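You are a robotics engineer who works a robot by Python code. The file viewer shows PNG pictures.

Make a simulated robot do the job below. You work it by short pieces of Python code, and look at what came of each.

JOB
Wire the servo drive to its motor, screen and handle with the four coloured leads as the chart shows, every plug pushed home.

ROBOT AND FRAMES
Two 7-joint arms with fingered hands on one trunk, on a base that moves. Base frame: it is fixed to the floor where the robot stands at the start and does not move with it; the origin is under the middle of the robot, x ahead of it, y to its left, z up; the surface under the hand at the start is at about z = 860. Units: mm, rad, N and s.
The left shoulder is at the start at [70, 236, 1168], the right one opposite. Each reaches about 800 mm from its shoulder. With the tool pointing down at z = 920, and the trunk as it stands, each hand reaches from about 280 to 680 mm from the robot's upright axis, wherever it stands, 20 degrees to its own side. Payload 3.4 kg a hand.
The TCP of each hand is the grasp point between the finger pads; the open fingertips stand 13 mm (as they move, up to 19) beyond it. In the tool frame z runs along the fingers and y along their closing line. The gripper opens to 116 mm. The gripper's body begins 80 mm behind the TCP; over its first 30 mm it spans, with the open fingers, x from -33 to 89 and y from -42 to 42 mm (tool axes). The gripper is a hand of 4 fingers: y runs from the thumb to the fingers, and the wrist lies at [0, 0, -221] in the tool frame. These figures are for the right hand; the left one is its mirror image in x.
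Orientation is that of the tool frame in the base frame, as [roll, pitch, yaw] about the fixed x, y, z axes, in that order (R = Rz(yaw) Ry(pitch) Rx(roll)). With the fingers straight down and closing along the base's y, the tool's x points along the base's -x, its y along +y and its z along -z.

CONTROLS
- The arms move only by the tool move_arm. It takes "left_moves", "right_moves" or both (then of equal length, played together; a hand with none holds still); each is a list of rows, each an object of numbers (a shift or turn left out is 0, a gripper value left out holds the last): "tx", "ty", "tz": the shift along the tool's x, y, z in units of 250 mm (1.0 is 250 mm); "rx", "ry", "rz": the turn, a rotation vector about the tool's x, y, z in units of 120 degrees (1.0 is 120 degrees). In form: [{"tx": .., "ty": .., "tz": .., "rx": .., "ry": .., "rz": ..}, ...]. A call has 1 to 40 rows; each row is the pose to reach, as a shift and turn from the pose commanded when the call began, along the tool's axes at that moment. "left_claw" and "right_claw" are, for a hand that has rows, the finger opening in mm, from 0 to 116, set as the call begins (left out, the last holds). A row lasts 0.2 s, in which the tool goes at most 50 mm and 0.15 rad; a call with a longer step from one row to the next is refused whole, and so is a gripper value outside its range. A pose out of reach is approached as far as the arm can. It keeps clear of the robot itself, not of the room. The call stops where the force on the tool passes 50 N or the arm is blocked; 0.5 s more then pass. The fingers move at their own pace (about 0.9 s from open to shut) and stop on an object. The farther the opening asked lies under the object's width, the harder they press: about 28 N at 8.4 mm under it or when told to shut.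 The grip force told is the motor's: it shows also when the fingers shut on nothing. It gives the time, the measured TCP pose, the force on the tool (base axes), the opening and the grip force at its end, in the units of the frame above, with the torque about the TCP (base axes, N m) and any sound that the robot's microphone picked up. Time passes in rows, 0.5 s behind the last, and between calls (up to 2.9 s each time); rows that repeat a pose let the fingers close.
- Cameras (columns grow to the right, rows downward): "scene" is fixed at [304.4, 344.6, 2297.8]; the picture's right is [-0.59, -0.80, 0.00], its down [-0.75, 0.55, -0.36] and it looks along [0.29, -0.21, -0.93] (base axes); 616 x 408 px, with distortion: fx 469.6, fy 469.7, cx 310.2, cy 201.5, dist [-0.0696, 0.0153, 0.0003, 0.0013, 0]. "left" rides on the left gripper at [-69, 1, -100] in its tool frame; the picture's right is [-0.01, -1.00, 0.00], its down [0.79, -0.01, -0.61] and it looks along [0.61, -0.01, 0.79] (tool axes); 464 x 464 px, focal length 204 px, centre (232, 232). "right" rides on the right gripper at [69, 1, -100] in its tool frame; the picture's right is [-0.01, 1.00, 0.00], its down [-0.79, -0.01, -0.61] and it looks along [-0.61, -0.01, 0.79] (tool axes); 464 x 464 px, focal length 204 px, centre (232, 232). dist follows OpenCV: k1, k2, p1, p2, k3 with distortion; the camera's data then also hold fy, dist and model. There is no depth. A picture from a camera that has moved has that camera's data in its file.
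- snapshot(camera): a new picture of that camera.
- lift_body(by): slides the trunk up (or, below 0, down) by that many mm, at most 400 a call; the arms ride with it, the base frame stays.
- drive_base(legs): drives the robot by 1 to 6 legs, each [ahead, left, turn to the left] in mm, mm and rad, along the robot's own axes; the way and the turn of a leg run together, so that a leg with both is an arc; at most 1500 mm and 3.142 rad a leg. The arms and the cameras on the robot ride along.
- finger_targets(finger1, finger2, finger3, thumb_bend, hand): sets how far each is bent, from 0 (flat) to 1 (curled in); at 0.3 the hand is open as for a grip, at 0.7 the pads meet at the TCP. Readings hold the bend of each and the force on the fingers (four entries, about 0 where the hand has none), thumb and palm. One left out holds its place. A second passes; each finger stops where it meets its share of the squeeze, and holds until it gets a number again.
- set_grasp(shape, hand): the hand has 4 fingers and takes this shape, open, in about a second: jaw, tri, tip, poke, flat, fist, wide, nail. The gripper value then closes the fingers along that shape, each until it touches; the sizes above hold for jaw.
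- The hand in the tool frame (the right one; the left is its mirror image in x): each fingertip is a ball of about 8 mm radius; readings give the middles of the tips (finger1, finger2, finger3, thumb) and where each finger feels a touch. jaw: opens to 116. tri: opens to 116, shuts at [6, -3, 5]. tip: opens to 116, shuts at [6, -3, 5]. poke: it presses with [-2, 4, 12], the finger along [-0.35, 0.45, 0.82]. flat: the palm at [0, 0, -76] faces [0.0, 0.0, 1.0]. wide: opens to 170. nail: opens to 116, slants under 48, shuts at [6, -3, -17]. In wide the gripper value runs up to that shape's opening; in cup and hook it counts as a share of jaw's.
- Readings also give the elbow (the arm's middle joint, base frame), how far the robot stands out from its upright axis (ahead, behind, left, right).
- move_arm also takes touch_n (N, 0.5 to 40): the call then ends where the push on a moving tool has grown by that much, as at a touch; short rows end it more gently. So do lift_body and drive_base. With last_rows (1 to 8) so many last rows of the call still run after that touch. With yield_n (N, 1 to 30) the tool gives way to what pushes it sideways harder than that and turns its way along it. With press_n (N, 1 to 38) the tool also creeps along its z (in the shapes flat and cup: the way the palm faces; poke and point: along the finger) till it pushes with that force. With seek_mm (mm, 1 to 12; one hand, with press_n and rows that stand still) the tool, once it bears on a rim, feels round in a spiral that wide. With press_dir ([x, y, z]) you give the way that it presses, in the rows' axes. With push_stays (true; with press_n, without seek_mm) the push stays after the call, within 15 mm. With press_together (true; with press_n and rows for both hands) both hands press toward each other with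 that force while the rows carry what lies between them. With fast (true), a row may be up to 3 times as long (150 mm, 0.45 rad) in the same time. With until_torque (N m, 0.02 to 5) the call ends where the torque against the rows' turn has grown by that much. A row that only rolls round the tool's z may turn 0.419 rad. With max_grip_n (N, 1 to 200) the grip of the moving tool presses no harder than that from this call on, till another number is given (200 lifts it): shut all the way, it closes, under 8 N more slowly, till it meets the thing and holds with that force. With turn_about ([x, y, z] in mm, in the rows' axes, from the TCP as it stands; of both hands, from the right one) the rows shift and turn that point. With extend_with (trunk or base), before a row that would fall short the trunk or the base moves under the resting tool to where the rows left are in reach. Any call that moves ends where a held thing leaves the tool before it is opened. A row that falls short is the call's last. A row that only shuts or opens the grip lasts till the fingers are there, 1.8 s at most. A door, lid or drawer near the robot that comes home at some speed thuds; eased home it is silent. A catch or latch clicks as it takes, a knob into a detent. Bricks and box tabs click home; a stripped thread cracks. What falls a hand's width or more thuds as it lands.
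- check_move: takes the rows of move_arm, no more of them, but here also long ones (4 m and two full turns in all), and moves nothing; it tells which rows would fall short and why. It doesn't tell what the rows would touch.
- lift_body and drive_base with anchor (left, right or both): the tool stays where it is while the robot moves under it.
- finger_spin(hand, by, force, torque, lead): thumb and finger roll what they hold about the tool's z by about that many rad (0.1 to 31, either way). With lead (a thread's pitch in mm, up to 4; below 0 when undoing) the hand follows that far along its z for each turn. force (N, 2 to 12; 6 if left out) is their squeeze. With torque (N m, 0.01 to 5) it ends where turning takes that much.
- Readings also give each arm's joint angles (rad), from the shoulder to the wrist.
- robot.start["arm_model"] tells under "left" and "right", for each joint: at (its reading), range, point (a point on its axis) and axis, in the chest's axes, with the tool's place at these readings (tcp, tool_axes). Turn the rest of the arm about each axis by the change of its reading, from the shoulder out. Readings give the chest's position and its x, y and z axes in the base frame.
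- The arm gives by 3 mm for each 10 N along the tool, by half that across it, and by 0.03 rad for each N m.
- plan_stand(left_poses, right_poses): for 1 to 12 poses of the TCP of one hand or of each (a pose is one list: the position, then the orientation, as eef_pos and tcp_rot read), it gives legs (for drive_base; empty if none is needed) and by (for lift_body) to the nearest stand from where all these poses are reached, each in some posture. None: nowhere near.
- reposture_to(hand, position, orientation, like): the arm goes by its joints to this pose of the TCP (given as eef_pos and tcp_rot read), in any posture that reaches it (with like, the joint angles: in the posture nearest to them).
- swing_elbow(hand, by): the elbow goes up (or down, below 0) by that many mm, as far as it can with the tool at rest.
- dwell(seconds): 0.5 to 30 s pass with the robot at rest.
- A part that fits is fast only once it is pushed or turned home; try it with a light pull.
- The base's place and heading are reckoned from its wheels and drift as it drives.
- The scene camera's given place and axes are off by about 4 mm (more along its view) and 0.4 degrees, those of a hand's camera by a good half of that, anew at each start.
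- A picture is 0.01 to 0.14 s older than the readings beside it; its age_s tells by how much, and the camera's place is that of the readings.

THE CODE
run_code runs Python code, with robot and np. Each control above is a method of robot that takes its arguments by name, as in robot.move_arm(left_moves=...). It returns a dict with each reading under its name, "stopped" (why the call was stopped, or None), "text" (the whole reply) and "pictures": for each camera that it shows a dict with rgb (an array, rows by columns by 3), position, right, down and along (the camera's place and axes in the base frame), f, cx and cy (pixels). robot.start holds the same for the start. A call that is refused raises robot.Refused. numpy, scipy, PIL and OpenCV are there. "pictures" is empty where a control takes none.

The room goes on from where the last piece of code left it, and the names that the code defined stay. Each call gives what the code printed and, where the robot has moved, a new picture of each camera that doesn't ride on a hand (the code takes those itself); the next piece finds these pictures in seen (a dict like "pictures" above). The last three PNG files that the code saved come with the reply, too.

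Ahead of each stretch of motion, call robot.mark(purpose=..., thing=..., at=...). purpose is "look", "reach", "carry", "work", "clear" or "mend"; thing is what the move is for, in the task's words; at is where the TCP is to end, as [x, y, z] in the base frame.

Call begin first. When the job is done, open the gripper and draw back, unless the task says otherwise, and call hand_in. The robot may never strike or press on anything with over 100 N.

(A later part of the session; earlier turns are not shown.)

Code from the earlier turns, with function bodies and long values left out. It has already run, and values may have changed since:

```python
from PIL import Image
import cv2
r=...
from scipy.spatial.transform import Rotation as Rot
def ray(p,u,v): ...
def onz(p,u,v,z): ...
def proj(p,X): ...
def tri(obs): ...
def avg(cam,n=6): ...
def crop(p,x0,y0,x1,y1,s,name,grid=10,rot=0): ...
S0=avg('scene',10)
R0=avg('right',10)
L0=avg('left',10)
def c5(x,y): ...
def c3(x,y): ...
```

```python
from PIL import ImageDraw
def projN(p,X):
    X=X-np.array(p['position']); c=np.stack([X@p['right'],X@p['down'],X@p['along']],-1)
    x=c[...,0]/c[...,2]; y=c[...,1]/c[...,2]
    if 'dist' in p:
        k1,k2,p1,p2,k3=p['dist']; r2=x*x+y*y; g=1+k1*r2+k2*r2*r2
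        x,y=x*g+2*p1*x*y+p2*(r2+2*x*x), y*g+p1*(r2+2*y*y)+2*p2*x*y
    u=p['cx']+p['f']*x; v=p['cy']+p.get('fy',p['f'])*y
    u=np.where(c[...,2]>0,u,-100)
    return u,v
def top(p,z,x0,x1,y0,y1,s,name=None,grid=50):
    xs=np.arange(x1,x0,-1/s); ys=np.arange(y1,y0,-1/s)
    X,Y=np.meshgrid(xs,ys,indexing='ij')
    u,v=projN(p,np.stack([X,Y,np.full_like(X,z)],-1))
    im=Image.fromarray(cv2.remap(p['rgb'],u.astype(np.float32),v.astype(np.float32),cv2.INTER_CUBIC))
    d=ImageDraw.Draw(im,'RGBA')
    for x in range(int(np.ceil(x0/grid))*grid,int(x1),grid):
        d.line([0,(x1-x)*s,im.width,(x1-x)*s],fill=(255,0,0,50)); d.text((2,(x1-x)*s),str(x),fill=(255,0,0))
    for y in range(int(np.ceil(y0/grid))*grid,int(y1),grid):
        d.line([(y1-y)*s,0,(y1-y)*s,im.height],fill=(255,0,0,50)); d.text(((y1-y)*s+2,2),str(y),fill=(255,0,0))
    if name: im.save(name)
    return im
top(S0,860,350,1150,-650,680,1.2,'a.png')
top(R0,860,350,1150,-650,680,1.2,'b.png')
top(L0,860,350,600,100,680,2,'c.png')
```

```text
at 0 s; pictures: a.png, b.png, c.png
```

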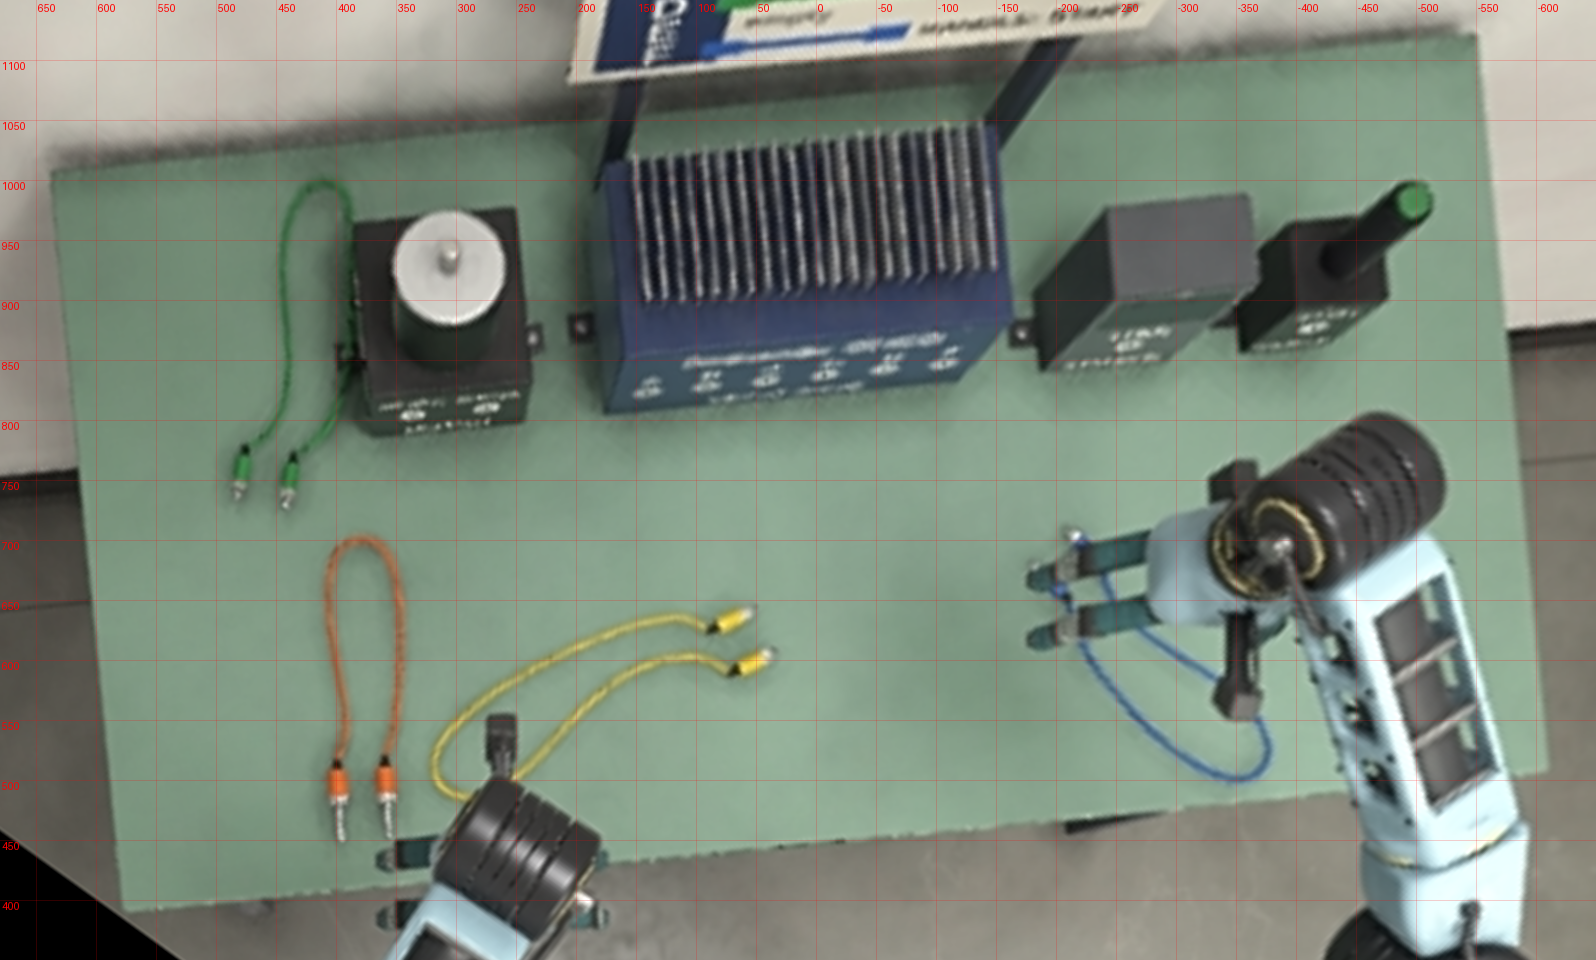

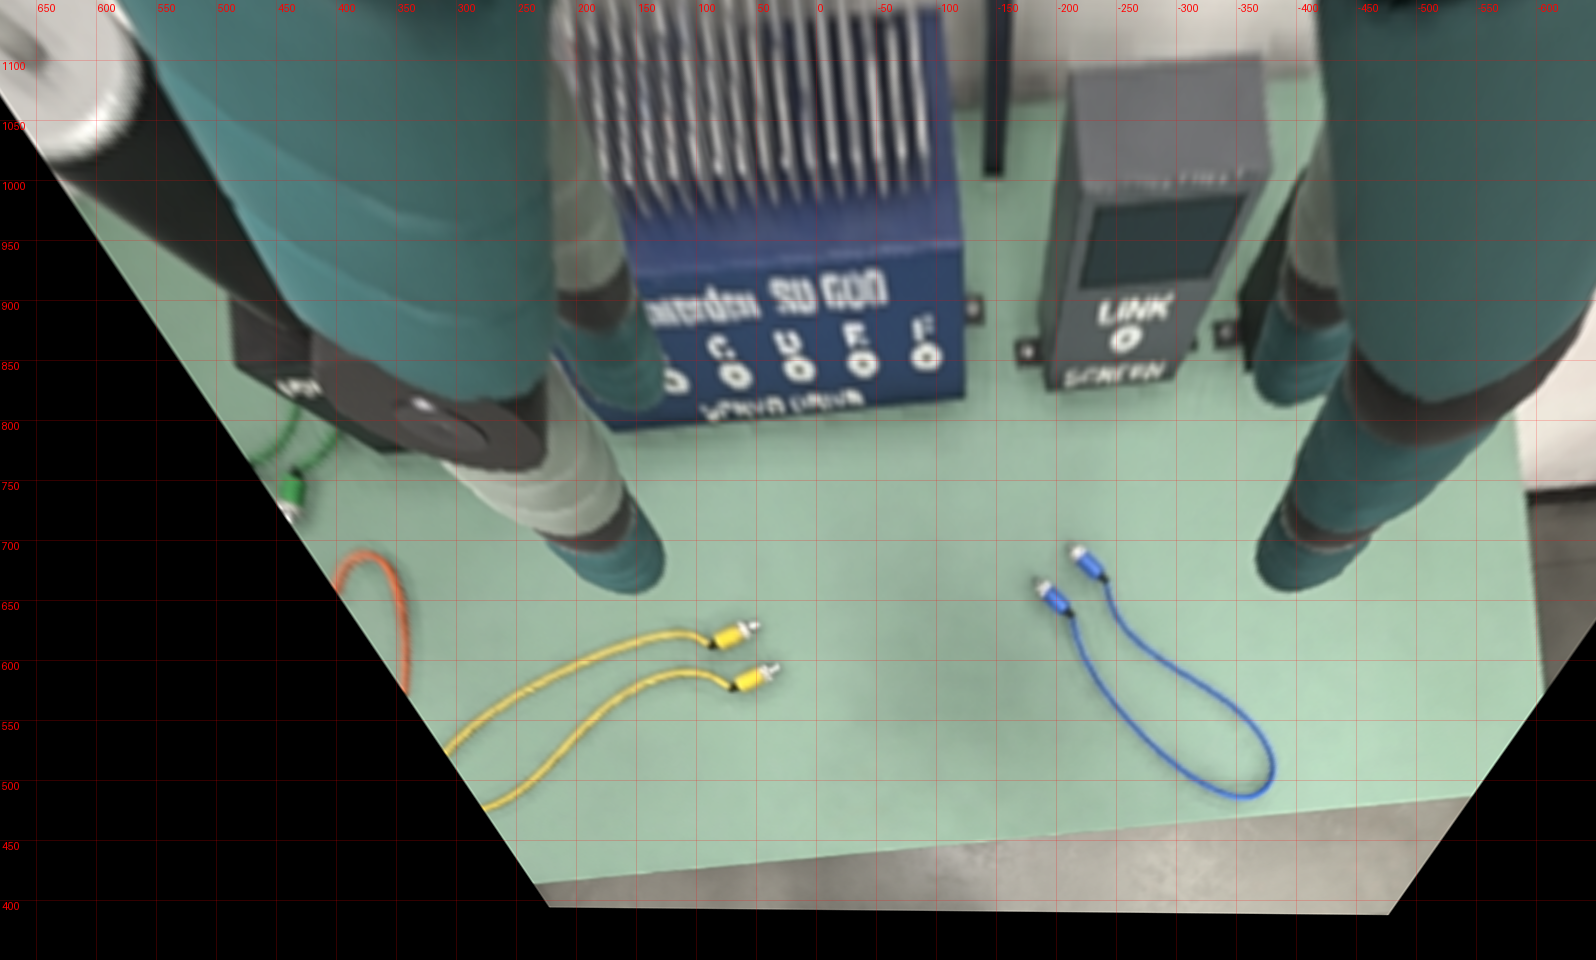

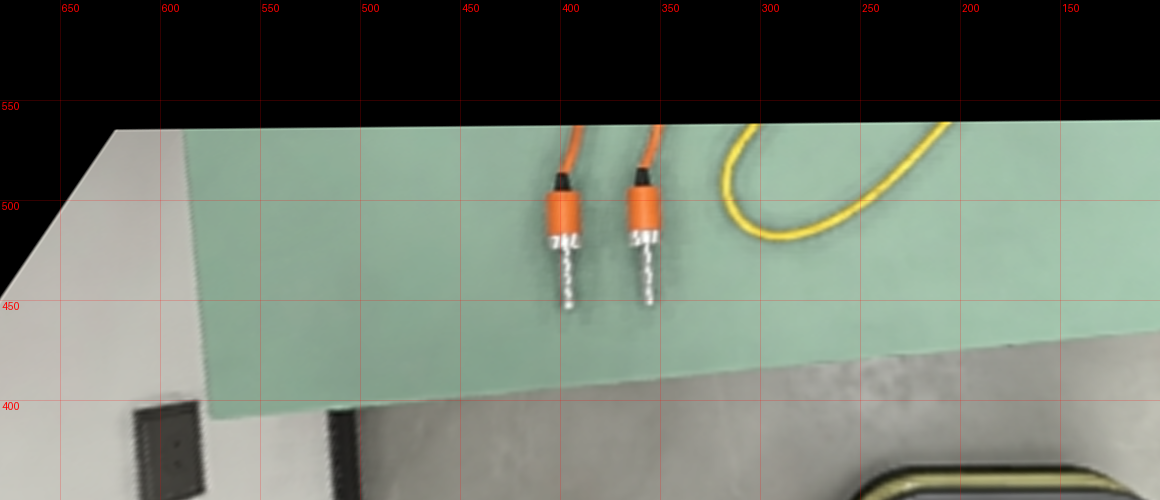

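```python
AM=robot.start['arm_model']
def rv(a,t): return Rot.from_rotvec(np.array(a)/np.linalg.norm(a)*t).as_matrix()
def fk(h,q,full=False):
    m=AM[h]; R=np.eye(3); t=np.zeros(3); pts=[];axs=[]
    for i in range(7):
        p=np.array(m['point'][i]); a=np.array(m['axis'][i])
        pts.append(R@p+t); axs.append(R@a)
        Ri=rv(a,q[i]-m['at'][i]); t=R@(p-Ri@p)+t; R=R@Ri
    P=R@np.array(m['tcp'])+t; RR=R@np.array(m['tool_axes']).T
    return (P,RR,np.array(pts),np.array(axs)) if full else (P,RR)
def ik(h,P,R,q0,it=60):
    rg=np.array(AM[h]['range']); q=np.array(q0,float); mid=rg.mean(1); half=(rg[:,1]-rg[:,0])/2
    for k in range(it):
        p,r,pts,axs=fk(h,q,True)
        e=np.r_[(P-p)/300,Rot.from_matrix(R@r.T).as_rotvec()]
        J=np.vstack([np.cross(axs,p-pts).T/300,axs.T])
        Ji=J.T@np.linalg.inv(J@J.T+1e-3*np.eye(6))
        g=-((q-mid)/half)**5*0.3
        dq=Ji@e+((np.eye(7)-np.linalg.pinv(J)@J)@g if k<it-8 else 0)
        dq*=min(1,0.3/np.abs(dq).max())
        q=np.clip(q+dq,rg[:,0]+.02,rg[:,1]-.02)
    p,r=fk(h,q)
    return q,np.linalg.norm(P-p)+300*np.linalg.norm(Rot.from_matrix(R@r.T).as_rotvec())
def Rz(a): return rv([0,0,1],a)
def hold(h,yaw,tilt):
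    # plug points along yaw (deg); wrist leans back by tilt (deg); camera behind the plug
    a=np.radians(yaw);t=np.radians(tilt); d=np.array([np.cos(a),np.sin(a),0]); up=np.array([0,0,1.])
    z=d*np.sin(t)-up*np.cos(t); c=-d*np.cos(t)-up*np.sin(t)
    x=c if h=='right' else -c
    return np.stack([x,np.cross(z,x),z],1)
def rpy(R): return Rot.from_matrix(R).as_euler('xyz')
def Rof(e): return Rot.from_euler('xyz',e).as_matrix()
TA=5.5
def T2B(u,w,z): return Rz(np.radians(TA))@np.array([u,w,z],float)
def B2T(X): return Rz(-np.radians(TA))@np.array(X,float)
np.set_printoptions(precision=2,suppress=True,linewidth=160)
def test(h,bu,bw,bh,cz,poses,q=None):
    q=AM[h]['at'] if q is None else q
    Rb=Rz(np.radians(bh))
    for n,u,w,z,yaw,tilt in poses:
        P=Rb.T@(np.array([u,w,z])-[bu,bw,cz]); R=Rb.T@hold(h,yaw,tilt)
        q,e=ik(h,P,R,q); el=Rb@fk(h,q,True)[2][3]+[bu,bw,cz]
        print(h,n,q,round(e,1),el.round())
    return q
test('right',220,-30,0,1168,[('b1',630,-259,860,40,25),('F',790,-177,890,0,25),('b2',657,-291,860,40,25),('START',790,-465,890,0,25),('y1',624,12,860,-75,25),('C',790,-31,890,0,25),('y2',587,0,860,-75,25),('LINK',790,-322,890,0,25)])
for b in [(220,-30,0,1168),(280,50,0,1200),(250,100,-20,1200)]:
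  print(b)
  test('left',*b,[('o1',530,349,860,180,25),('mid',650,300,930,-90,25),('POWER',790,259,890,0,25),('mid',650,300,930,-90,25),('g1',793,364,860,170,25),('mid',700,300,930,-90,25),('SENS',790,199,890,0,25),('D',790,-80,890,0,25)])
# chest front
crop(S0,400,290,616,408,5,'a.png'); crop(L0,230,120,464,420,4,'b.png')
```

```text
right b1 [ 0.95  1.4  -1.32  2.27 -1.98  0.94  1.81] 0.0 [ 351. -532. 1131.]
right F [ 1.19  0.67 -1.33  1.69 -2.23  1.37  2.58] 0.0 [ 505. -414. 1088.]
right b2 [ 0.87  1.4  -1.19  2.14 -1.87  0.93  1.63] 0.0 [ 350. -532. 1129.]
right START [ 1.1   1.22 -1.21  1.5  -1.84  1.06  1.87] 0.0 [ 398. -515. 1123.]
right y1 [ 0.53 -0.3  -1.    1.56 -2.84  1.99  2.98] 451.9 [ 429. -162.  957.]
right C [ 1.28  0.22 -1.44  1.4  -2.26  1.41  2.76] 0.0 [ 550. -298. 1095.]
right y2 [ 0.4  -0.24 -1.09  1.82 -2.84  1.99  2.98] 528.8 [ 400. -176.  935.]
right LINK [ 1.05  1.01 -1.15  1.72 -2.12  1.24  2.27] 0.0 [ 438. -484. 1094.]
(220, -30, 0, 1168)
left o1 [-0.75  2.13  0.15  1.91 -1.11  1.23 -1.18] 0.0 [ 408.  435. 1259.]
left mid [-0.58  2.03  0.19  1.77 -0.74  1.02  0.05] 0.0 [ 379.  447. 1260.]
left POWER [-0.99  2.4   0.51  1.72 -1.6   0.61  2.5 ] 0.0 [ 477.  380. 1264.]
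left mid [-0.58  2.03  0.2   1.77 -0.75  1.03  0.05] 0.0 [ 379.  448. 1259.]
left g1 [-1.13  2.55  0.48  0.38 -0.6   1.63 -1.92] 392.7 [ 509.  348. 1246.]
left mid [-0.81  2.21  0.33  1.53 -0.55  1.03 -0.07] 0.0 [ 428.  420. 1267.]
left SENS [-0.85  2.55  0.02  1.83 -0.18  0.03  1.8 ] 295.1 [ 476.  358. 1297.]
left D [-1.13  2.55  1.07  1.61  1.33 -1.02  0.05] 415.3 [ 510.  338. 1259.]
(280, 50, 0, 1200)
left o1 [-0.87  2.18  0.21  2.19 -1.24  1.04 -0.84] 0.0 [ 488.  506. 1284.]
left mid [-0.53  1.97  0.14  2.14 -1.01  0.82  0.39] 0.0 [ 427.  536. 1282.]
left POWER [-1.07  2.47  0.59  1.97  1.15 -0.71 -0.1 ] 0.0 [ 554.  443. 1288.]
left mid [-0.66  1.8   0.34  2.14  1.97 -0.96 -2.66] 0.0 [ 412.  549. 1241.]
left g1 [-1.13  2.39  1.28  0.94  2.14 -1.79 -2.98] 784.1 [ 549.  451. 1287.]
left mid [-0.91  1.98  0.56  1.93  2.13 -0.92 -2.76] 0.0 [ 459.  530. 1258.]
left SENS [-1.13  2.55  0.75  1.93  1.15 -0.81 -0.01] 46.1 [ 570.  423. 1283.]
left D [-1.13  2.55  1.1   1.76  1.2  -1.11  0.39] 539.7 [ 570.  417. 1292.]
(250, 100, -20, 1200)
left o1 [ 0.07  1.86 -0.77  2.36 -1.45  1.12 -0.68] 0.0 [ 501.  544. 1260.]
left mid [ 0.48  2.04 -0.97  2.33 -1.06  0.72  0.45] 0.0 [ 449.  548. 1300.]
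left POWER [ 0.16  1.1  -0.37  2.16 -2.43  1.45  2.61] 0.0 [ 520.  507. 1074.]
left mid [ 0.55  2.02 -1.02  2.33 -1.1   0.75  0.47] 0.0 [ 445.  552. 1291.]
left g1 [ 1.33  1.04 -1.67  1.16 -1.44  1.66 -1.29] 0.0 [ 617.  453. 1159.]
left mid [ 0.92  1.8  -1.24  2.14 -1.23  0.98  0.55] 0.0 [ 466.  562. 1229.]
left SENS [ 0.5   1.   -0.74  2.1  -2.48  1.53  2.75] 0.0 [ 561.  471. 1067.]
left D [ 1.11  0.12 -1.3   1.28 -2.5   1.57  2.98] 3.8 [ 630.  218. 1087.]
at 0 s; pictures: a.png, b.png
```

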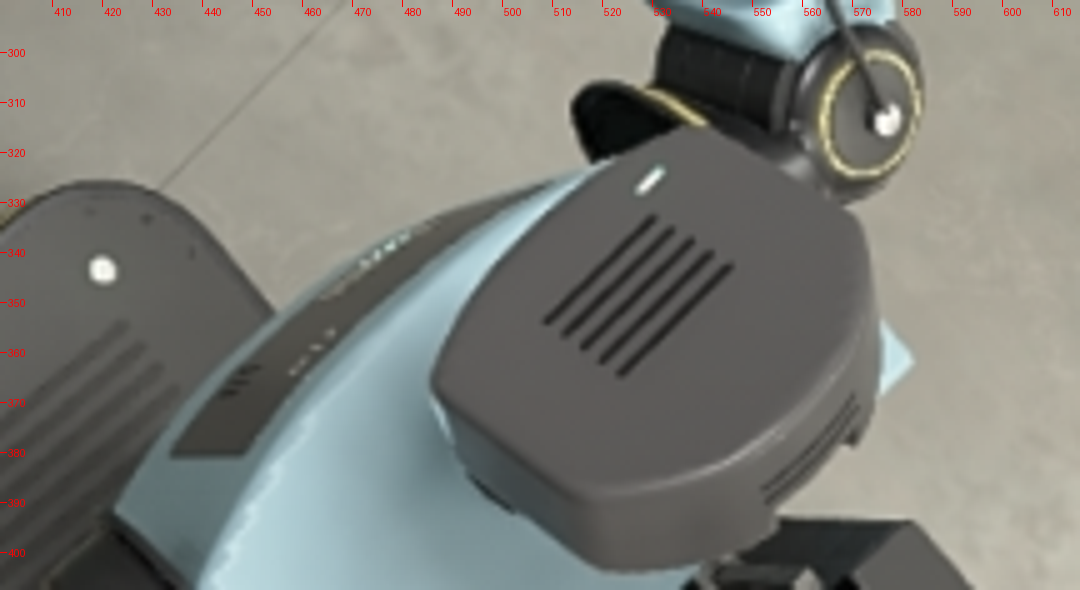

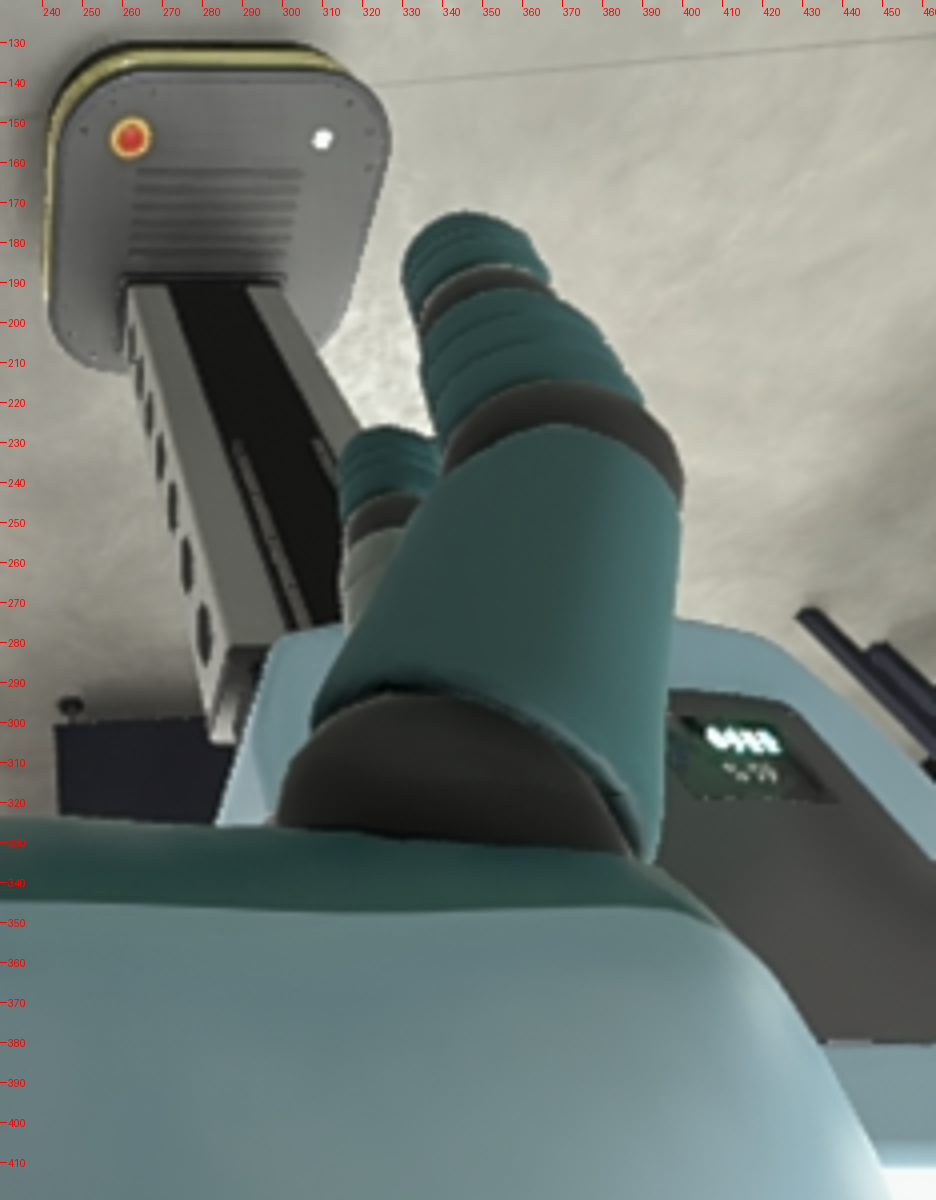

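```python
qn=[0.9,1.0,-1.1,1.8,-2.1,1.2,2.2]
for b in [(230,-120,0,1200),(280,-200,0,1220),(300,-240,0,1220)]:
    print(b)
    test('right',*b,[('b1',630,-259,860,40,25),('F',790,-177,890,0,25),('b2',657,-291,860,40,25),('START',790,-465,890,0,25)],qn)
    test('left',*b,[('y1',624,12,860,-75,25),('C',790,-31,890,0,25),('y2',587,0,860,-75,25),('LINK',790,-322,890,0,25)],qn)
for b in [(300,0,0,1220),(330,20,0,1250),(330,-30,0,1220)]:
    print(b)
    test('left',*b,[('g1',793,364,860,170,25),('mid',700,300,930,-90,25),('SENS',790,199,890,0,25),('mid',700,300,930,-90,25),('g2',804,403,860,170,25),('mid',700,300,930,-90,25),('D',790,-80,890,0,25),('mid',650,300,930,-90,25),('o1',530,349,860,180,25),('mid',650,300,930,-90,25),('POWER',790,259,890,0,25)],[1.3,1,-1.6,1.2,-1.4,1.6,-1.3])
```

```text
(230, -120, 0, 1200)
right b1 [ 0.69  1.06 -1.16  2.26 -2.31  1.14  2.05] 0.0 [ 406. -582. 1086.]
right F [ 1.14  0.4  -1.37  1.56 -2.36  1.4   2.71] 0.0 [ 538. -437. 1096.]
right b2 [ 0.8   1.13 -1.23  2.17 -2.18  1.04  1.94] 0.0 [ 406. -593. 1109.]
right START [ 0.99  1.12 -1.18  1.68 -2.07  1.09  2.17] 0.0 [ 422. -592. 1131.]
left y1 [ 0.88  1.08 -1.29  2.12 -1.87  1.03  1.23] 0.0 [ 420.  344. 1110.]
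left C [ 1.11  0.5  -1.33  1.62 -2.35  1.39  2.67] 0.0 [ 527.  222. 1095.]
left y2 [ 0.87  1.12 -1.34  2.25 -1.97  1.01  1.36] 0.0 [ 411.  350. 1113.]
left LINK [ 1.31 -0.38 -1.66  0.22 -2.08  1.17  2.63] 324.1 [ 532.  -13. 1136.]
(280, -200, 0, 1220)
right b1 [ 0.65  0.8  -1.3   2.3  -2.6   1.31  2.28] 0.0 [ 480. -614. 1057.]
right F [ 1.05  0.19 -1.39  1.54 -2.5   1.5   2.87] 0.0 [ 588. -462. 1090.]
right b2 [ 0.66  0.9  -1.24  2.26 -2.49  1.22  2.18] 0.0 [ 472. -634. 1074.]
right START [ 0.72  1.04 -0.99  1.94 -2.32  1.24  2.41] 0.0 [ 464. -661. 1111.]
left y1 [ 0.59  1.41 -1.13  2.23 -1.78  0.86  1.  ] 0.0 [ 396.  301. 1169.]
left C [ 0.83  0.79 -1.12  1.92 -2.45  1.39  2.59] 0.0 [ 511.  211. 1088.]
left y2 [ 0.5   1.47 -1.13  2.36 -1.9   0.81  1.11] 0.0 [ 383.  305. 1181.]
left LINK [ 1.18 -0.16 -1.53  1.14 -2.39  1.4   2.93] 0.0 [ 593.  -37. 1121.]
(300, -240, 0, 1220)
right b1 [ 0.71  0.66 -1.42  2.28 -2.66  1.39  2.41] 0.0 [ 523. -621. 1046.]
right F [ 1.06  0.07 -1.42  1.49 -2.51  1.53  2.93] 0.0 [ 609. -469. 1089.]
right b2 [ 0.69  0.77 -1.33  2.26 -2.58  1.31  2.29] 0.0 [ 511. -647. 1058.]
right START [ 0.67  0.97 -0.98  2.03 -2.42  1.34  2.51] 0.0 [ 489. -688. 1093.]
left y1 [ 0.49  1.58 -1.09  2.25 -1.65  0.76  0.83] 0.0 [ 390.  269. 1206.]
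left C [ 0.69  0.92 -0.99  2.03 -2.44  1.37  2.54] 0.0 [ 496.  199. 1089.]
left y2 [ 0.32  1.66 -1.02  2.38 -1.76  0.66  0.94] 0.0 [ 381.  270. 1227.]
left LINK [ 1.08  0.01 -1.44  1.42 -2.5   1.51  2.94] 0.0 [ 610.  -30. 1095.]
(300, 0, 0, 1220)
left g1 [ 1.34  0.62 -1.75  0.8  -1.49  1.66 -1.56] 0.0 [ 599.  371. 1162.]
left mid [ 1.03  1.45 -1.28  1.92 -1.3   1.19  0.35] 0.0 [ 423.  503. 1197.]
left SENS [ 0.73  0.91 -1.05  2.02 -2.44  1.37  2.57] 0.0 [ 504.  435. 1091.]
left mid [ 0.78  1.43 -1.01  1.92 -1.33  1.22  0.36] 0.0 [ 421.  503. 1188.]
left g2 [ 1.31  0.53 -1.69  0.5  -1.55  1.68 -1.77] 0.0 [ 608.  349. 1152.]
left mid [ 1.01  1.45 -1.26  1.92 -1.3   1.19  0.35] 0.0 [ 423.  503. 1196.]
left D [ 1.08  0.02 -1.44  1.43 -2.5   1.52  2.94] 0.0 [ 610.  212. 1094.]
left mid [ 0.87  1.62 -1.19  2.1  -1.28  1.1   0.35] 0.0 [ 383.  510. 1221.]
left o1 [ 0.65  1.52 -1.2   2.16 -1.65  1.49 -0.93] 0.0 [ 400.  507. 1194.]
left mid [ 0.65  1.63 -0.98  2.1  -1.27  1.09  0.34] 0.0 [ 384.  510. 1224.]
left POWER [ 0.62  1.06 -0.91  2.03 -2.36  1.27  2.44] 0.0 [ 470.  463. 1106.]
(330, 20, 0, 1250)
left g1 [ 1.28  0.71 -1.73  1.02 -1.51  1.59 -1.43] 0.0 [ 613.  411. 1182.]
left mid [ 0.9   1.48 -1.27  2.03 -1.37  1.07  0.4 ] 0.0 [ 442.  525. 1226.]
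left SENS [ 0.55  0.85 -0.99  2.07 -2.6   1.4   2.6 ] 0.0 [ 515.  444. 1090.]
left mid [ 0.58  1.47 -0.93  2.03 -1.39  1.1   0.41] 0.0 [ 439.  525. 1218.]
left g2 [ 1.26  0.68 -1.71  0.84 -1.53  1.61 -1.58] 0.0 [ 615.  406. 1178.]
left mid [ 0.89  1.48 -1.26  2.03 -1.37  1.07  0.4 ] 0.0 [ 442.  525. 1226.]
left D [ 0.97 -0.04 -1.46  1.41 -2.61  1.52  2.98] 0.6 [ 624.  216. 1100.]
left mid [ 0.77  1.65 -1.23  2.21 -1.37  0.96  0.4 ] 0.0 [ 407.  530. 1254.]
left o1 [ 0.53  1.5  -1.23  2.22 -1.76  1.4  -0.84] 0.0 [ 429.  526. 1215.]
left mid [ 0.52  1.66 -0.99  2.21 -1.35  0.94  0.39] 0.0 [ 410.  530. 1260.]
left POWER [ 0.39  0.99 -0.79  2.09 -2.52  1.3   2.47] 0.0 [ 480.  473. 1105.]
(330, -30, 0, 1220)
left g1 [ 1.34  0.8  -1.75  1.01 -1.51  1.64 -1.53] 0.0 [ 602.  381. 1169.]
left mid [ 0.96  1.59 -1.25  1.97 -1.24  1.16  0.24] 0.0 [ 420.  479. 1215.]
left SENS [ 0.56  1.04 -0.91  2.15 -2.45  1.35  2.54] 0.0 [ 496.  429. 1096.]
left mid [ 0.49  1.6  -0.79  1.97 -1.23  1.15  0.24] 0.0 [ 421.  479. 1218.]
left g2 [ 1.32  0.75 -1.72  0.79 -1.53  1.65 -1.7 ] 0.0 [ 609.  370. 1163.]
left mid [ 0.95  1.59 -1.24  1.97 -1.24  1.16  0.24] 0.0 [ 420.  479. 1216.]
left D [ 0.97  0.14 -1.39  1.65 -2.59  1.62  2.95] 0.0 [ 627.  216. 1070.]
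left mid [ 0.75  1.78 -1.15  2.14 -1.18  1.03  0.19] 0.0 [ 383.  478. 1252.]
left o1 [ 0.36  1.69 -1.    2.21 -1.63  1.36 -1.02] 0.0 [ 409.  480. 1233.]
left mid [ 0.43  1.83 -0.87  2.14 -1.1   0.96  0.15] 0.0 [ 393.  475. 1273.]
left POWER [ 0.32  1.16 -0.63  2.13 -2.36  1.24  2.38] 0.0 [ 459.  449. 1109.]
at 0 s; pictures: none, as the robot has not moved
```

```python
def show(r,h=None):
    print('stopped:',r['stopped'],'| t',r['time_s'])
    for l in r['text'].split('\n'):
        k=l.split(':')[0]
        if k.startswith(('left_','right_')):
            if h is None or k.startswith(h): print(l)
        elif not k.startswith(('time_s','stands','chest axes','trunk')): print(l)
robot.mark(purpose='reach',thing='blue lead',at=[652,-197,880])
r=robot.drive_base(legs=[[257,-96,0.093]],anchor='right'); show(r)
r=robot.set_grasp(shape='nail',hand='right'); show(r,'right'); ST=r
R1=avg('right',4); crop(R1,0,0,464,464,2,'a.png',grid=20)
```

```text
stopped: None | t 6.3
left_eef_pos: [616.0, 234.1, 1199.0]
left_tcp_rot: [-3.141, 0.0, -3.045]
left_wrist_force: [1.4, 0.2, 0.5]
left_moment: [0.0, -0.02, -0.01]
left_opening: 115.8
left_finger_force: 0.2
left_shape: jaw
left_bend: [0.3, 0.3, 0.3, 0.3]
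left_finger forces: [0.0, 0.1, 0.0, 0.0, 0.1, 0.1]
left_fingertips: [[-18.9, 66.4, 4.9], [19.0, 66.4, 5.2], [19.0, -65.7, 4.9], [-18.6, -65.4, 5.1]]
left_joint angles: [-0.122, 2.313, 0.581, 1.81, -0.754, 1.703, -0.998]
left_elbow: [341.5, 350.2, 1360.9]
right_eef_pos: [554.4, -129.3, 1218.4]
right_tcp_rot: [-3.14, 0.001, 3.14]
right_wrist_force: [0.8, 0.3, -0.5]
right_moment: [0.01, 0.01, 0.02]
right_opening: 116.2
right_finger_force: 0.0
right_shape: jaw
right_bend: [0.3, 0.3, 0.3, 0.3]
right_finger forces: [0.1, 0.0, 0.0, 0.1, 0.0, 0.0]
right_fingertips: [[19.6, 66.1, 5.0], [-19.9, 66.3, 4.7], [-19.0, -66.4, 4.9], [17.9, -66.3, 4.9]]
right_joint angles: [2.571, 0.571, -1.676, 1.902, -0.635, 1.716, 3.021]
right_elbow: [504.9, -423.5, 1373.6]
robot x, y, heading: [262.1, -87.5, 0.095]
chest position: [266.1, -82.7, 1168.8]
stopped: None | t 7.2
right_eef_pos: [554.7, -129.6, 1218.3]
right_tcp_rot: [-3.14, -0.001, 3.14]
right_wrist_force: [0.1, 0.8, -0.7]
right_moment: [0.01, 0.0, -0.03]
right_opening: 116.2
right_finger_force: 0.0
right_shape: nail
right_bend: [0.3, 0.3, 0.3, 0.3]
right_finger forces: [0.0, 0.0, 0.0, 0.0, 0.0, 0.0]
right_fingertips: [[19.6, 66.1, 5.0], [-19.9, 66.3, 4.7], [-19.0, -66.4, 4.9], [17.9, -66.3, 4.9]]
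right_joint angles: [2.571, 0.571, -1.676, 1.902, -0.635, 1.716, 3.021]
right_elbow: [504.9, -423.5, 1373.6]
robot x, y, heading: [262.0, -87.5, 0.095]
chest position: [266.2, -82.9, 1168.8]
at 7 s; pictures: scene, a.png
```

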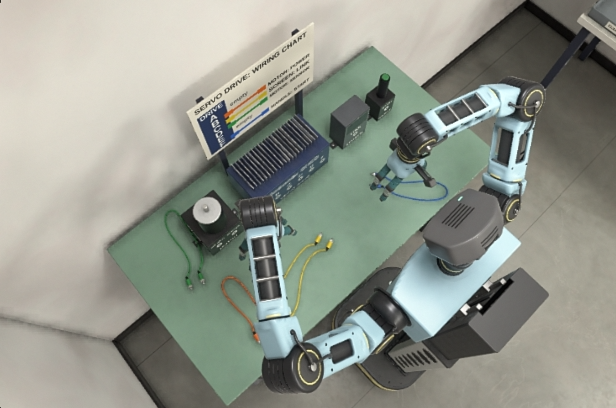

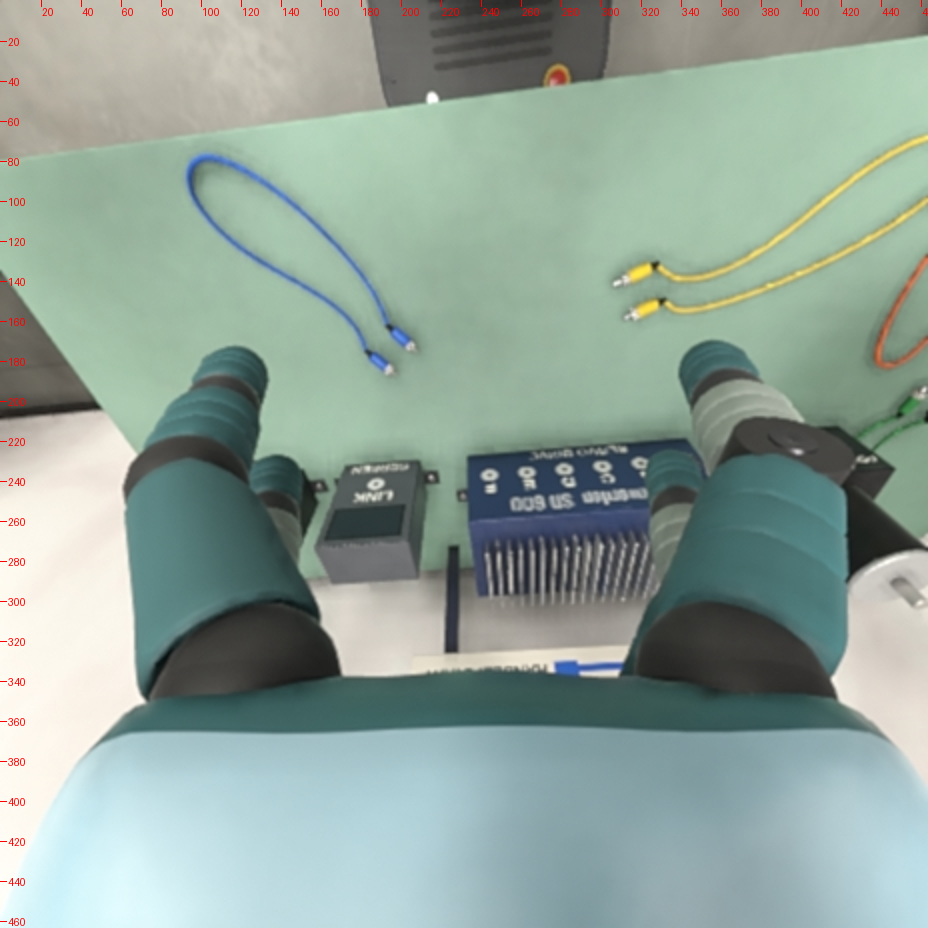

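```python
def pose(h,r=None):
    r=ST if r is None else r
    return np.array(r[h+'_eef_pos'],float),Rof(r[h+'_tcp_rot'])
def mkrows(P0,R0_,wps,step=40,rstep=0.12,ease=True,n=None):
    # smooth path through waypoints [(P,R),...]
    Ps=[P0]+[np.array(w[0],float) for w in wps]; Rs=[R0_]+[w[1] for w in wps]
    seg=[]
    for i in range(len(wps)):
        a=np.linalg.norm(Rot.from_matrix(Rs[i].T@Rs[i+1]).as_rotvec())
        seg.append(max(np.linalg.norm(Ps[i+1]-Ps[i])/step,a/rstep,1e-3))
    cum=np.r_[0,np.cumsum(seg)]; L=cum[-1]
    if n is None: n=int(np.ceil(L))+(2 if ease and L>2 else 0)
    w=np.ones(n)
    if ease and n>=5: w[0]=w[-1]=.35; w[1]=w[-2]=.75
    ss=np.cumsum(w)/w.sum()*L
    rows=[]
    for s in ss:
        i=min(np.searchsorted(cum,s-1e-9)-1,len(wps)-1); i=max(i,0); f=(s-cum[i])/seg[i]
        P=Ps[i]+(Ps[i+1]-Ps[i])*f
        R=Rs[i]@Rot.from_rotvec(Rot.from_matrix(Rs[i].T@Rs[i+1]).as_rotvec()*f).as_matrix()
        t=R0_.T@(P-P0)/250; rr=Rot.from_matrix(R0_.T@R).as_rotvec()/np.radians(120)
        rows.append(dict(tx=float(t[0]),ty=float(t[1]),tz=float(t[2]),rx=float(rr[0]),ry=float(rr[1]),rz=float(rr[2])))
    return rows
def go(h,wps,claw=None,check=False,quiet=False,step=40,rstep=0.12,n=None,hold_rows=0,**kw):
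    global ST
    P,R=pose(h); rows=mkrows(P,R,wps,step,rstep,n=n); rows+= [rows[-1]]*hold_rows
    a={h+'_moves':rows}
    if check:
        r=robot.check_move(**a); print(len(rows),r['text']); return r
    if claw is not None: a[h+'_claw']=claw
    r=robot.move_arm(**a,**kw); ST=r
    if not quiet: show(r,h)
    return r
Rg=hold('right',46,25); Pp=np.array([650,-199,866.])
pre=Pp-Rg[:,2]*70
go('right',[(pre,Rg)],check=True)
```

```text
10 right hand would fall short: row 6, 7, 8, 9, 10 (row 6: joint 4 at its end (1 is at the shoulder); short by 5.0 mm and 0.017 rad; the last pose is in reach with the trunk moved by 100.0 mm; with extend_with the robot looks for a place from which the rows are in reach)
right fingertips at the last pose, as now bent (base frame): [[573.0, -186.0, 917.0], [597.0, -161.0, 933.0], [692.0, -253.0, 933.0], [668.0, -278.0, 917.0]]
at 7 s; pictures: scene
```

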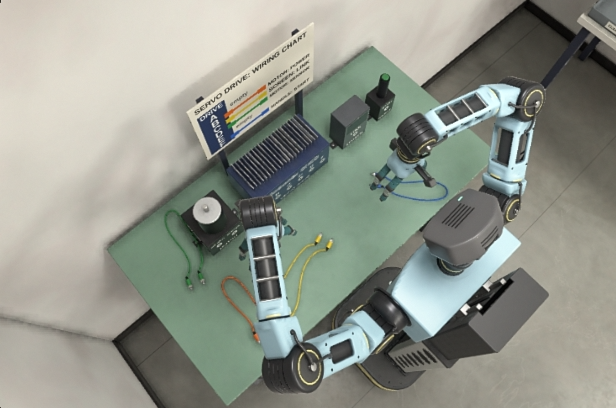

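```python
ST=robot.lift_body(by=90,anchor='right'); print(ST['stopped'],ST['chest position'])
r=go('right',[(pre,Rg)],check=True)
if 'would fall short' not in r['text']:
    go('right',[(pre,Rg)],claw=26)
    R2=avg('right',4); crop(R2,0,0,464,464,2,'a.png',grid=20)
```

```text
None [266.4, -83.2, 1256.5]
10 right hand would fall short: row 5, 6, 7, 8, 9, 10 (row 5: joint 4 at its end (1 is at the shoulder); short by 18.0 mm and 0.052 rad; another posture of the arm reaches the last pose; with extend_with the robot looks for a place from which the rows are in reach)
right fingertips at the last pose, as now bent (base frame): [[573.0, -186.0, 917.0], [597.0, -161.0, 933.0], [692.0, -253.0, 933.0], [668.0, -278.0, 917.0]]
at 9 s; pictures: scene
```

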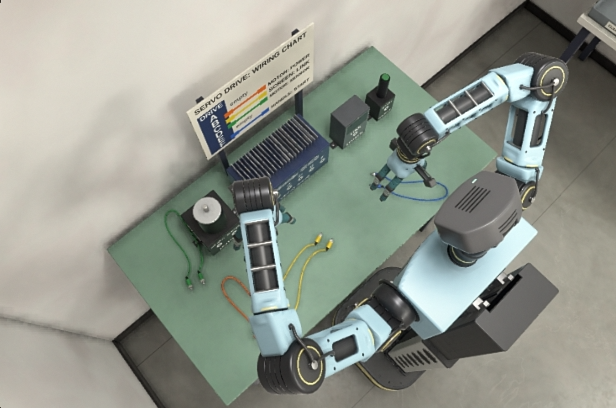

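```python
wp=[(np.array([630,-160,1090.]),hold('right',20,8)),(np.array([645,-190,990.]),hold('right',38,18)),(pre,Rg)]
r=go('right',wp,check=True)
if 'would fall short' not in r['text']:
    go('right',wp,claw=26)
    R2=avg('right',4); crop(R2,0,0,464,464,2,'a.png',grid=20)
```

```text
11 every row is in reach
right fingertips at the last pose, as now bent (base frame): [[573.0, -186.0, 917.0], [597.0, -161.0, 933.0], [692.0, -253.0, 933.0], [668.0, -278.0, 917.0]]
stopped: None | t 12.2
right_eef_pos: [631.6, -222.6, 931.1]
right_tcp_rot: [3.14, 0.44, -2.335]
right_wrist_force: [-0.6, -0.4, 0.7]
right_moment: [0.0, -0.01, -0.02]
right_opening: 26.5
right_finger_force: 0.2
right_shape: nail
right_bend: [0.66, 0.66, 0.66, 0.48]
right_finger forces: [0.0, 0.0, 0.0, 0.1, 0.0, 0.0]
right_fingertips: [[19.3, 20.9, -17.6], [-18.9, 21.5, -18.2], [-19.8, -20.9, -18.2], [19.2, -20.9, -18.7]]
right_joint angles: [1.695, 1.278, -2.255, 2.475, -2.318, 0.848, 2.29]
right_elbow: [483.5, -555.0, 1253.5]
right joints allow a turn about the tool's z of: [0.698, -5.411]
robot x, y, heading: [262.0, -87.5, 0.095]
chest position: [265.3, -85.1, 1257.0]
at 12 s; pictures: scene, a.png
```

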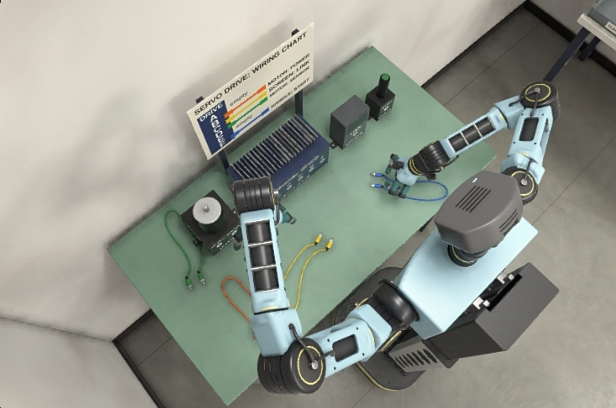

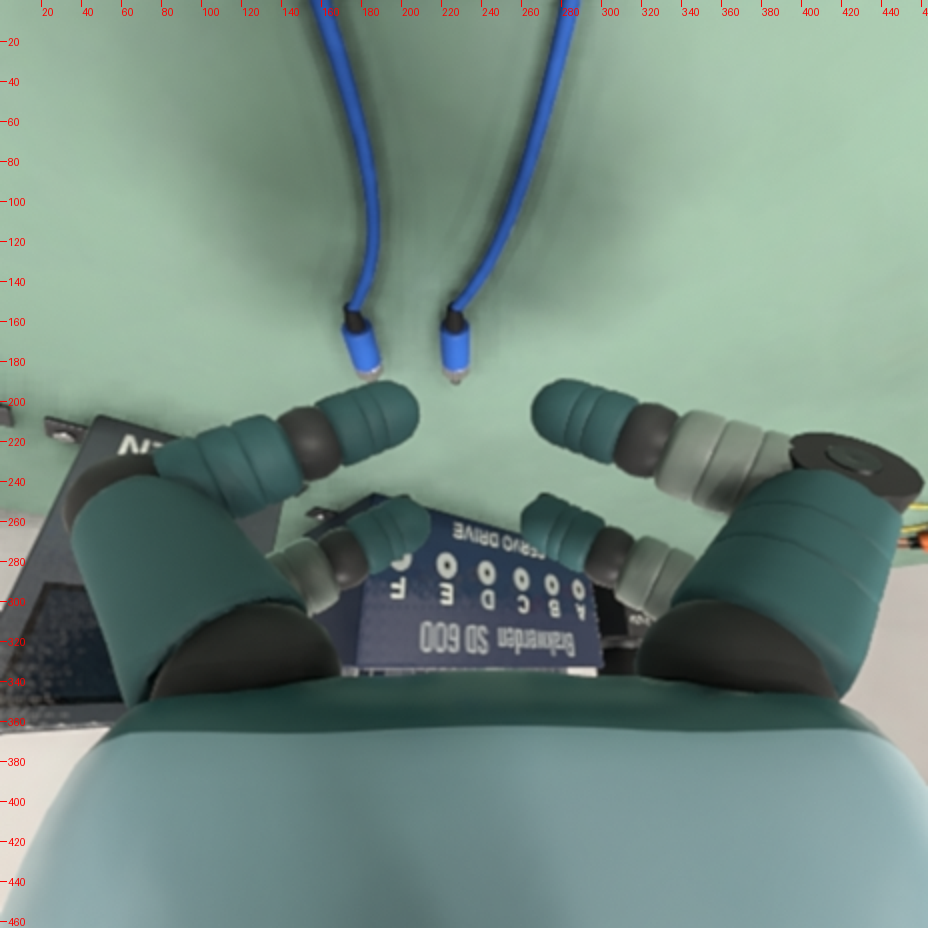

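```python
R2['st']=ST
def overlay(p,st,h,box,s,name,pts=(),grid=10,tips=True):
    x0,y0,x1,y1=box
    im=crop(p,x0,y0,x1,y1,s,name,grid=grid); d=ImageDraw.Draw(im)
    P,R=pose(h,st)
    def px(X):
        u,v=proj(p,X); return ((u-x0+.5)*s,(v-y0+.5)*s)
    if tips:
      for t in st[h+'_fingertips']:
        C=P+R@np.array(t); n=C-p['position']; D=np.linalg.norm(n); n/=D
        a=np.cross(n,[0,0,1.]);a/=np.linalg.norm(a);b=np.cross(n,a)
        d.line([px(C+8*(a*np.cos(k)+b*np.sin(k))) for k in np.linspace(0,6.3,40)],fill=(255,255,0))
    for X in pts:
        x,y=px(X); d.line([x-5,y,x+5,y],fill=(255,0,255)); d.line([x,y-5,x,y+5],fill=(255,0,255))
    im.save(name); return im
overlay(R2,ST,'right',(160,140,320,320),7,'a.png')
crop(R1,175,152,215,192,20,'b.png',grid=5)
crop(R1,170,215,330,265,8,'c.png',grid=5)
```

```text
at 12 s; pictures: a.png, b.png, c.png
```

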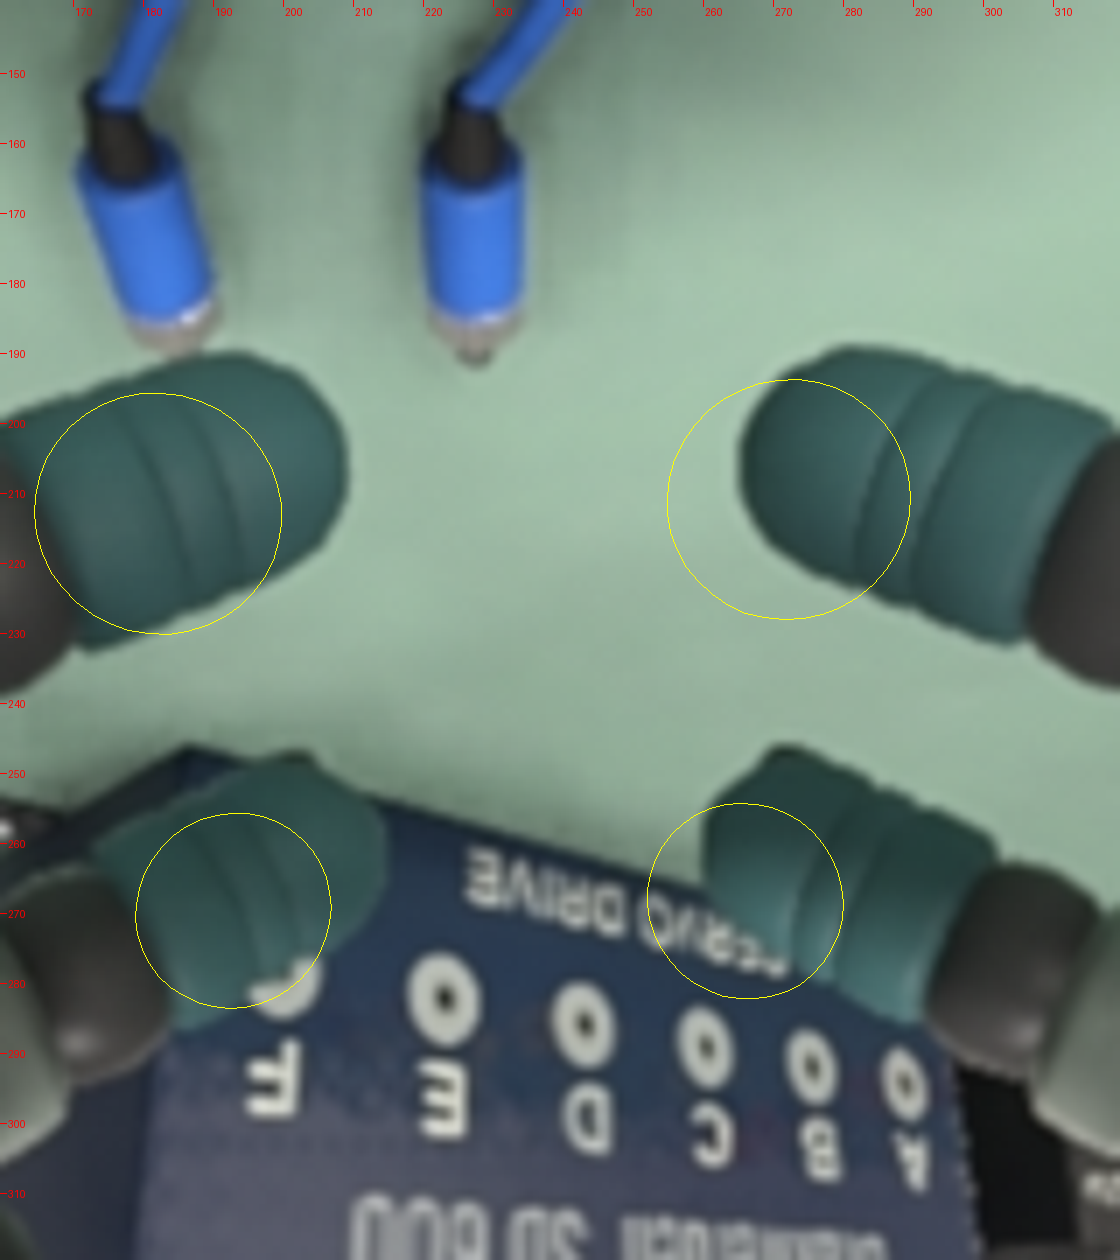

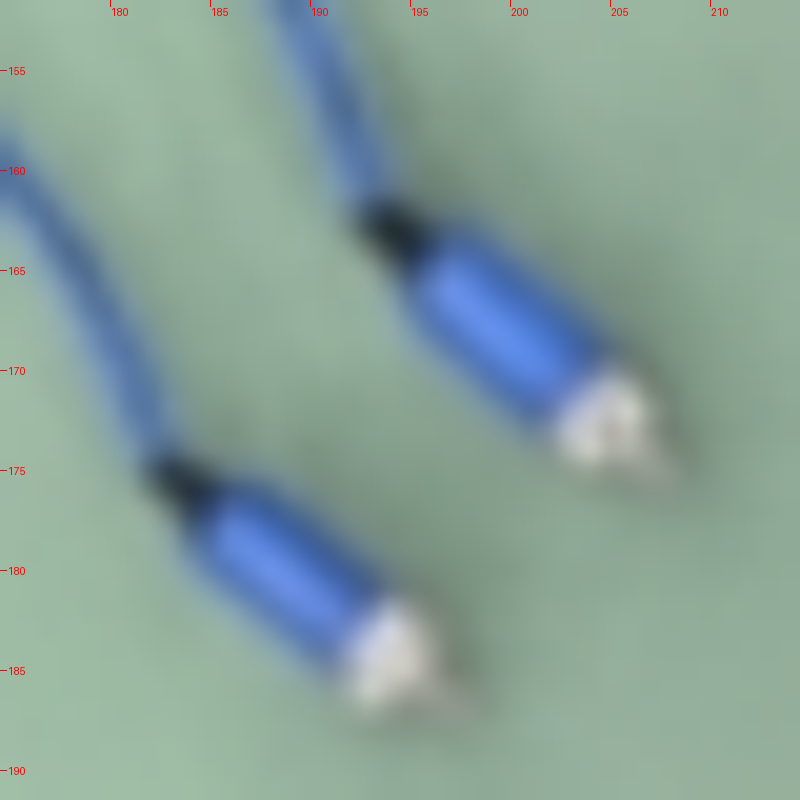

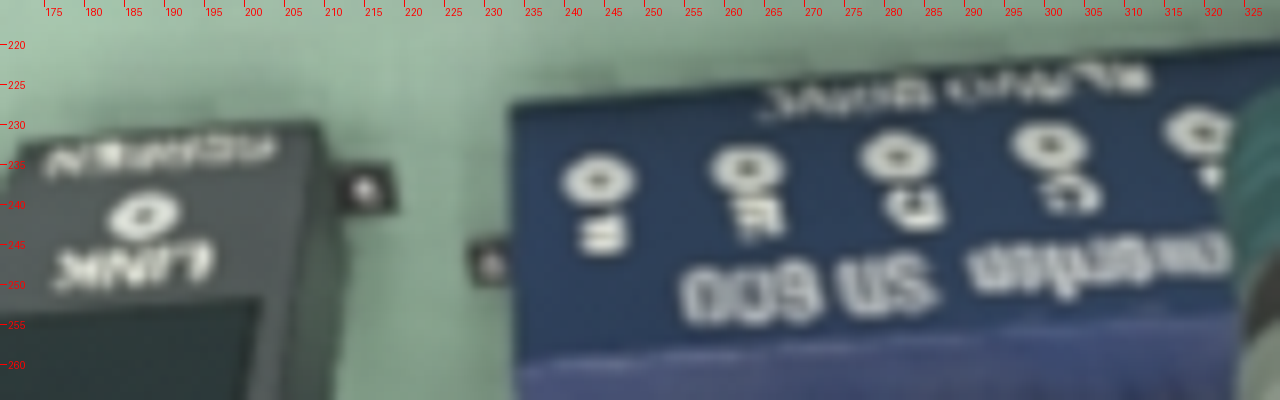

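```python
r=robot.finger_targets(finger1=0.12,thumb_bend=0.12,finger2=0.61,finger3=0.61,hand='right'); ST=r; show(r,'right')
R3=avg('right',4); R3['st']=ST
overlay(R3,ST,'right',(0,100,464,400),3,'a.png',grid=20)
```

```text
stopped: None | t 14.3
right_eef_pos: [631.7, -222.7, 931.2]
right_tcp_rot: [-3.14, 0.441, -2.337]
right_wrist_force: [0.1, -0.4, -0.9]
right_mean force: [0.0, 0.08, 0.08]
right_moment: [-0.02, -0.03, -0.01]
right_opening: 110.4
right_finger_force: 0.0
right_shape: fingers
right_bend: [0.46, 0.65, 0.65, 0.05]
right_finger forces: [0.0, 0.0, 0.0, 0.0, 0.1, 0.0]
right_fingertips: [[19.6, 44.1, 0.5], [-18.7, 16.4, 1.6], [-18.7, -15.6, 2.1], [19.5, -82.1, -3.3]]
right_joint angles: [1.695, 1.278, -2.253, 2.475, -2.318, 0.848, 2.29]
right_elbow: [483.5, -555.0, 1253.5]
robot x, y, heading: [262.0, -87.5, 0.095]
chest position: [265.3, -85.2, 1256.9]
at 14 s; pictures: scene, a.png
```

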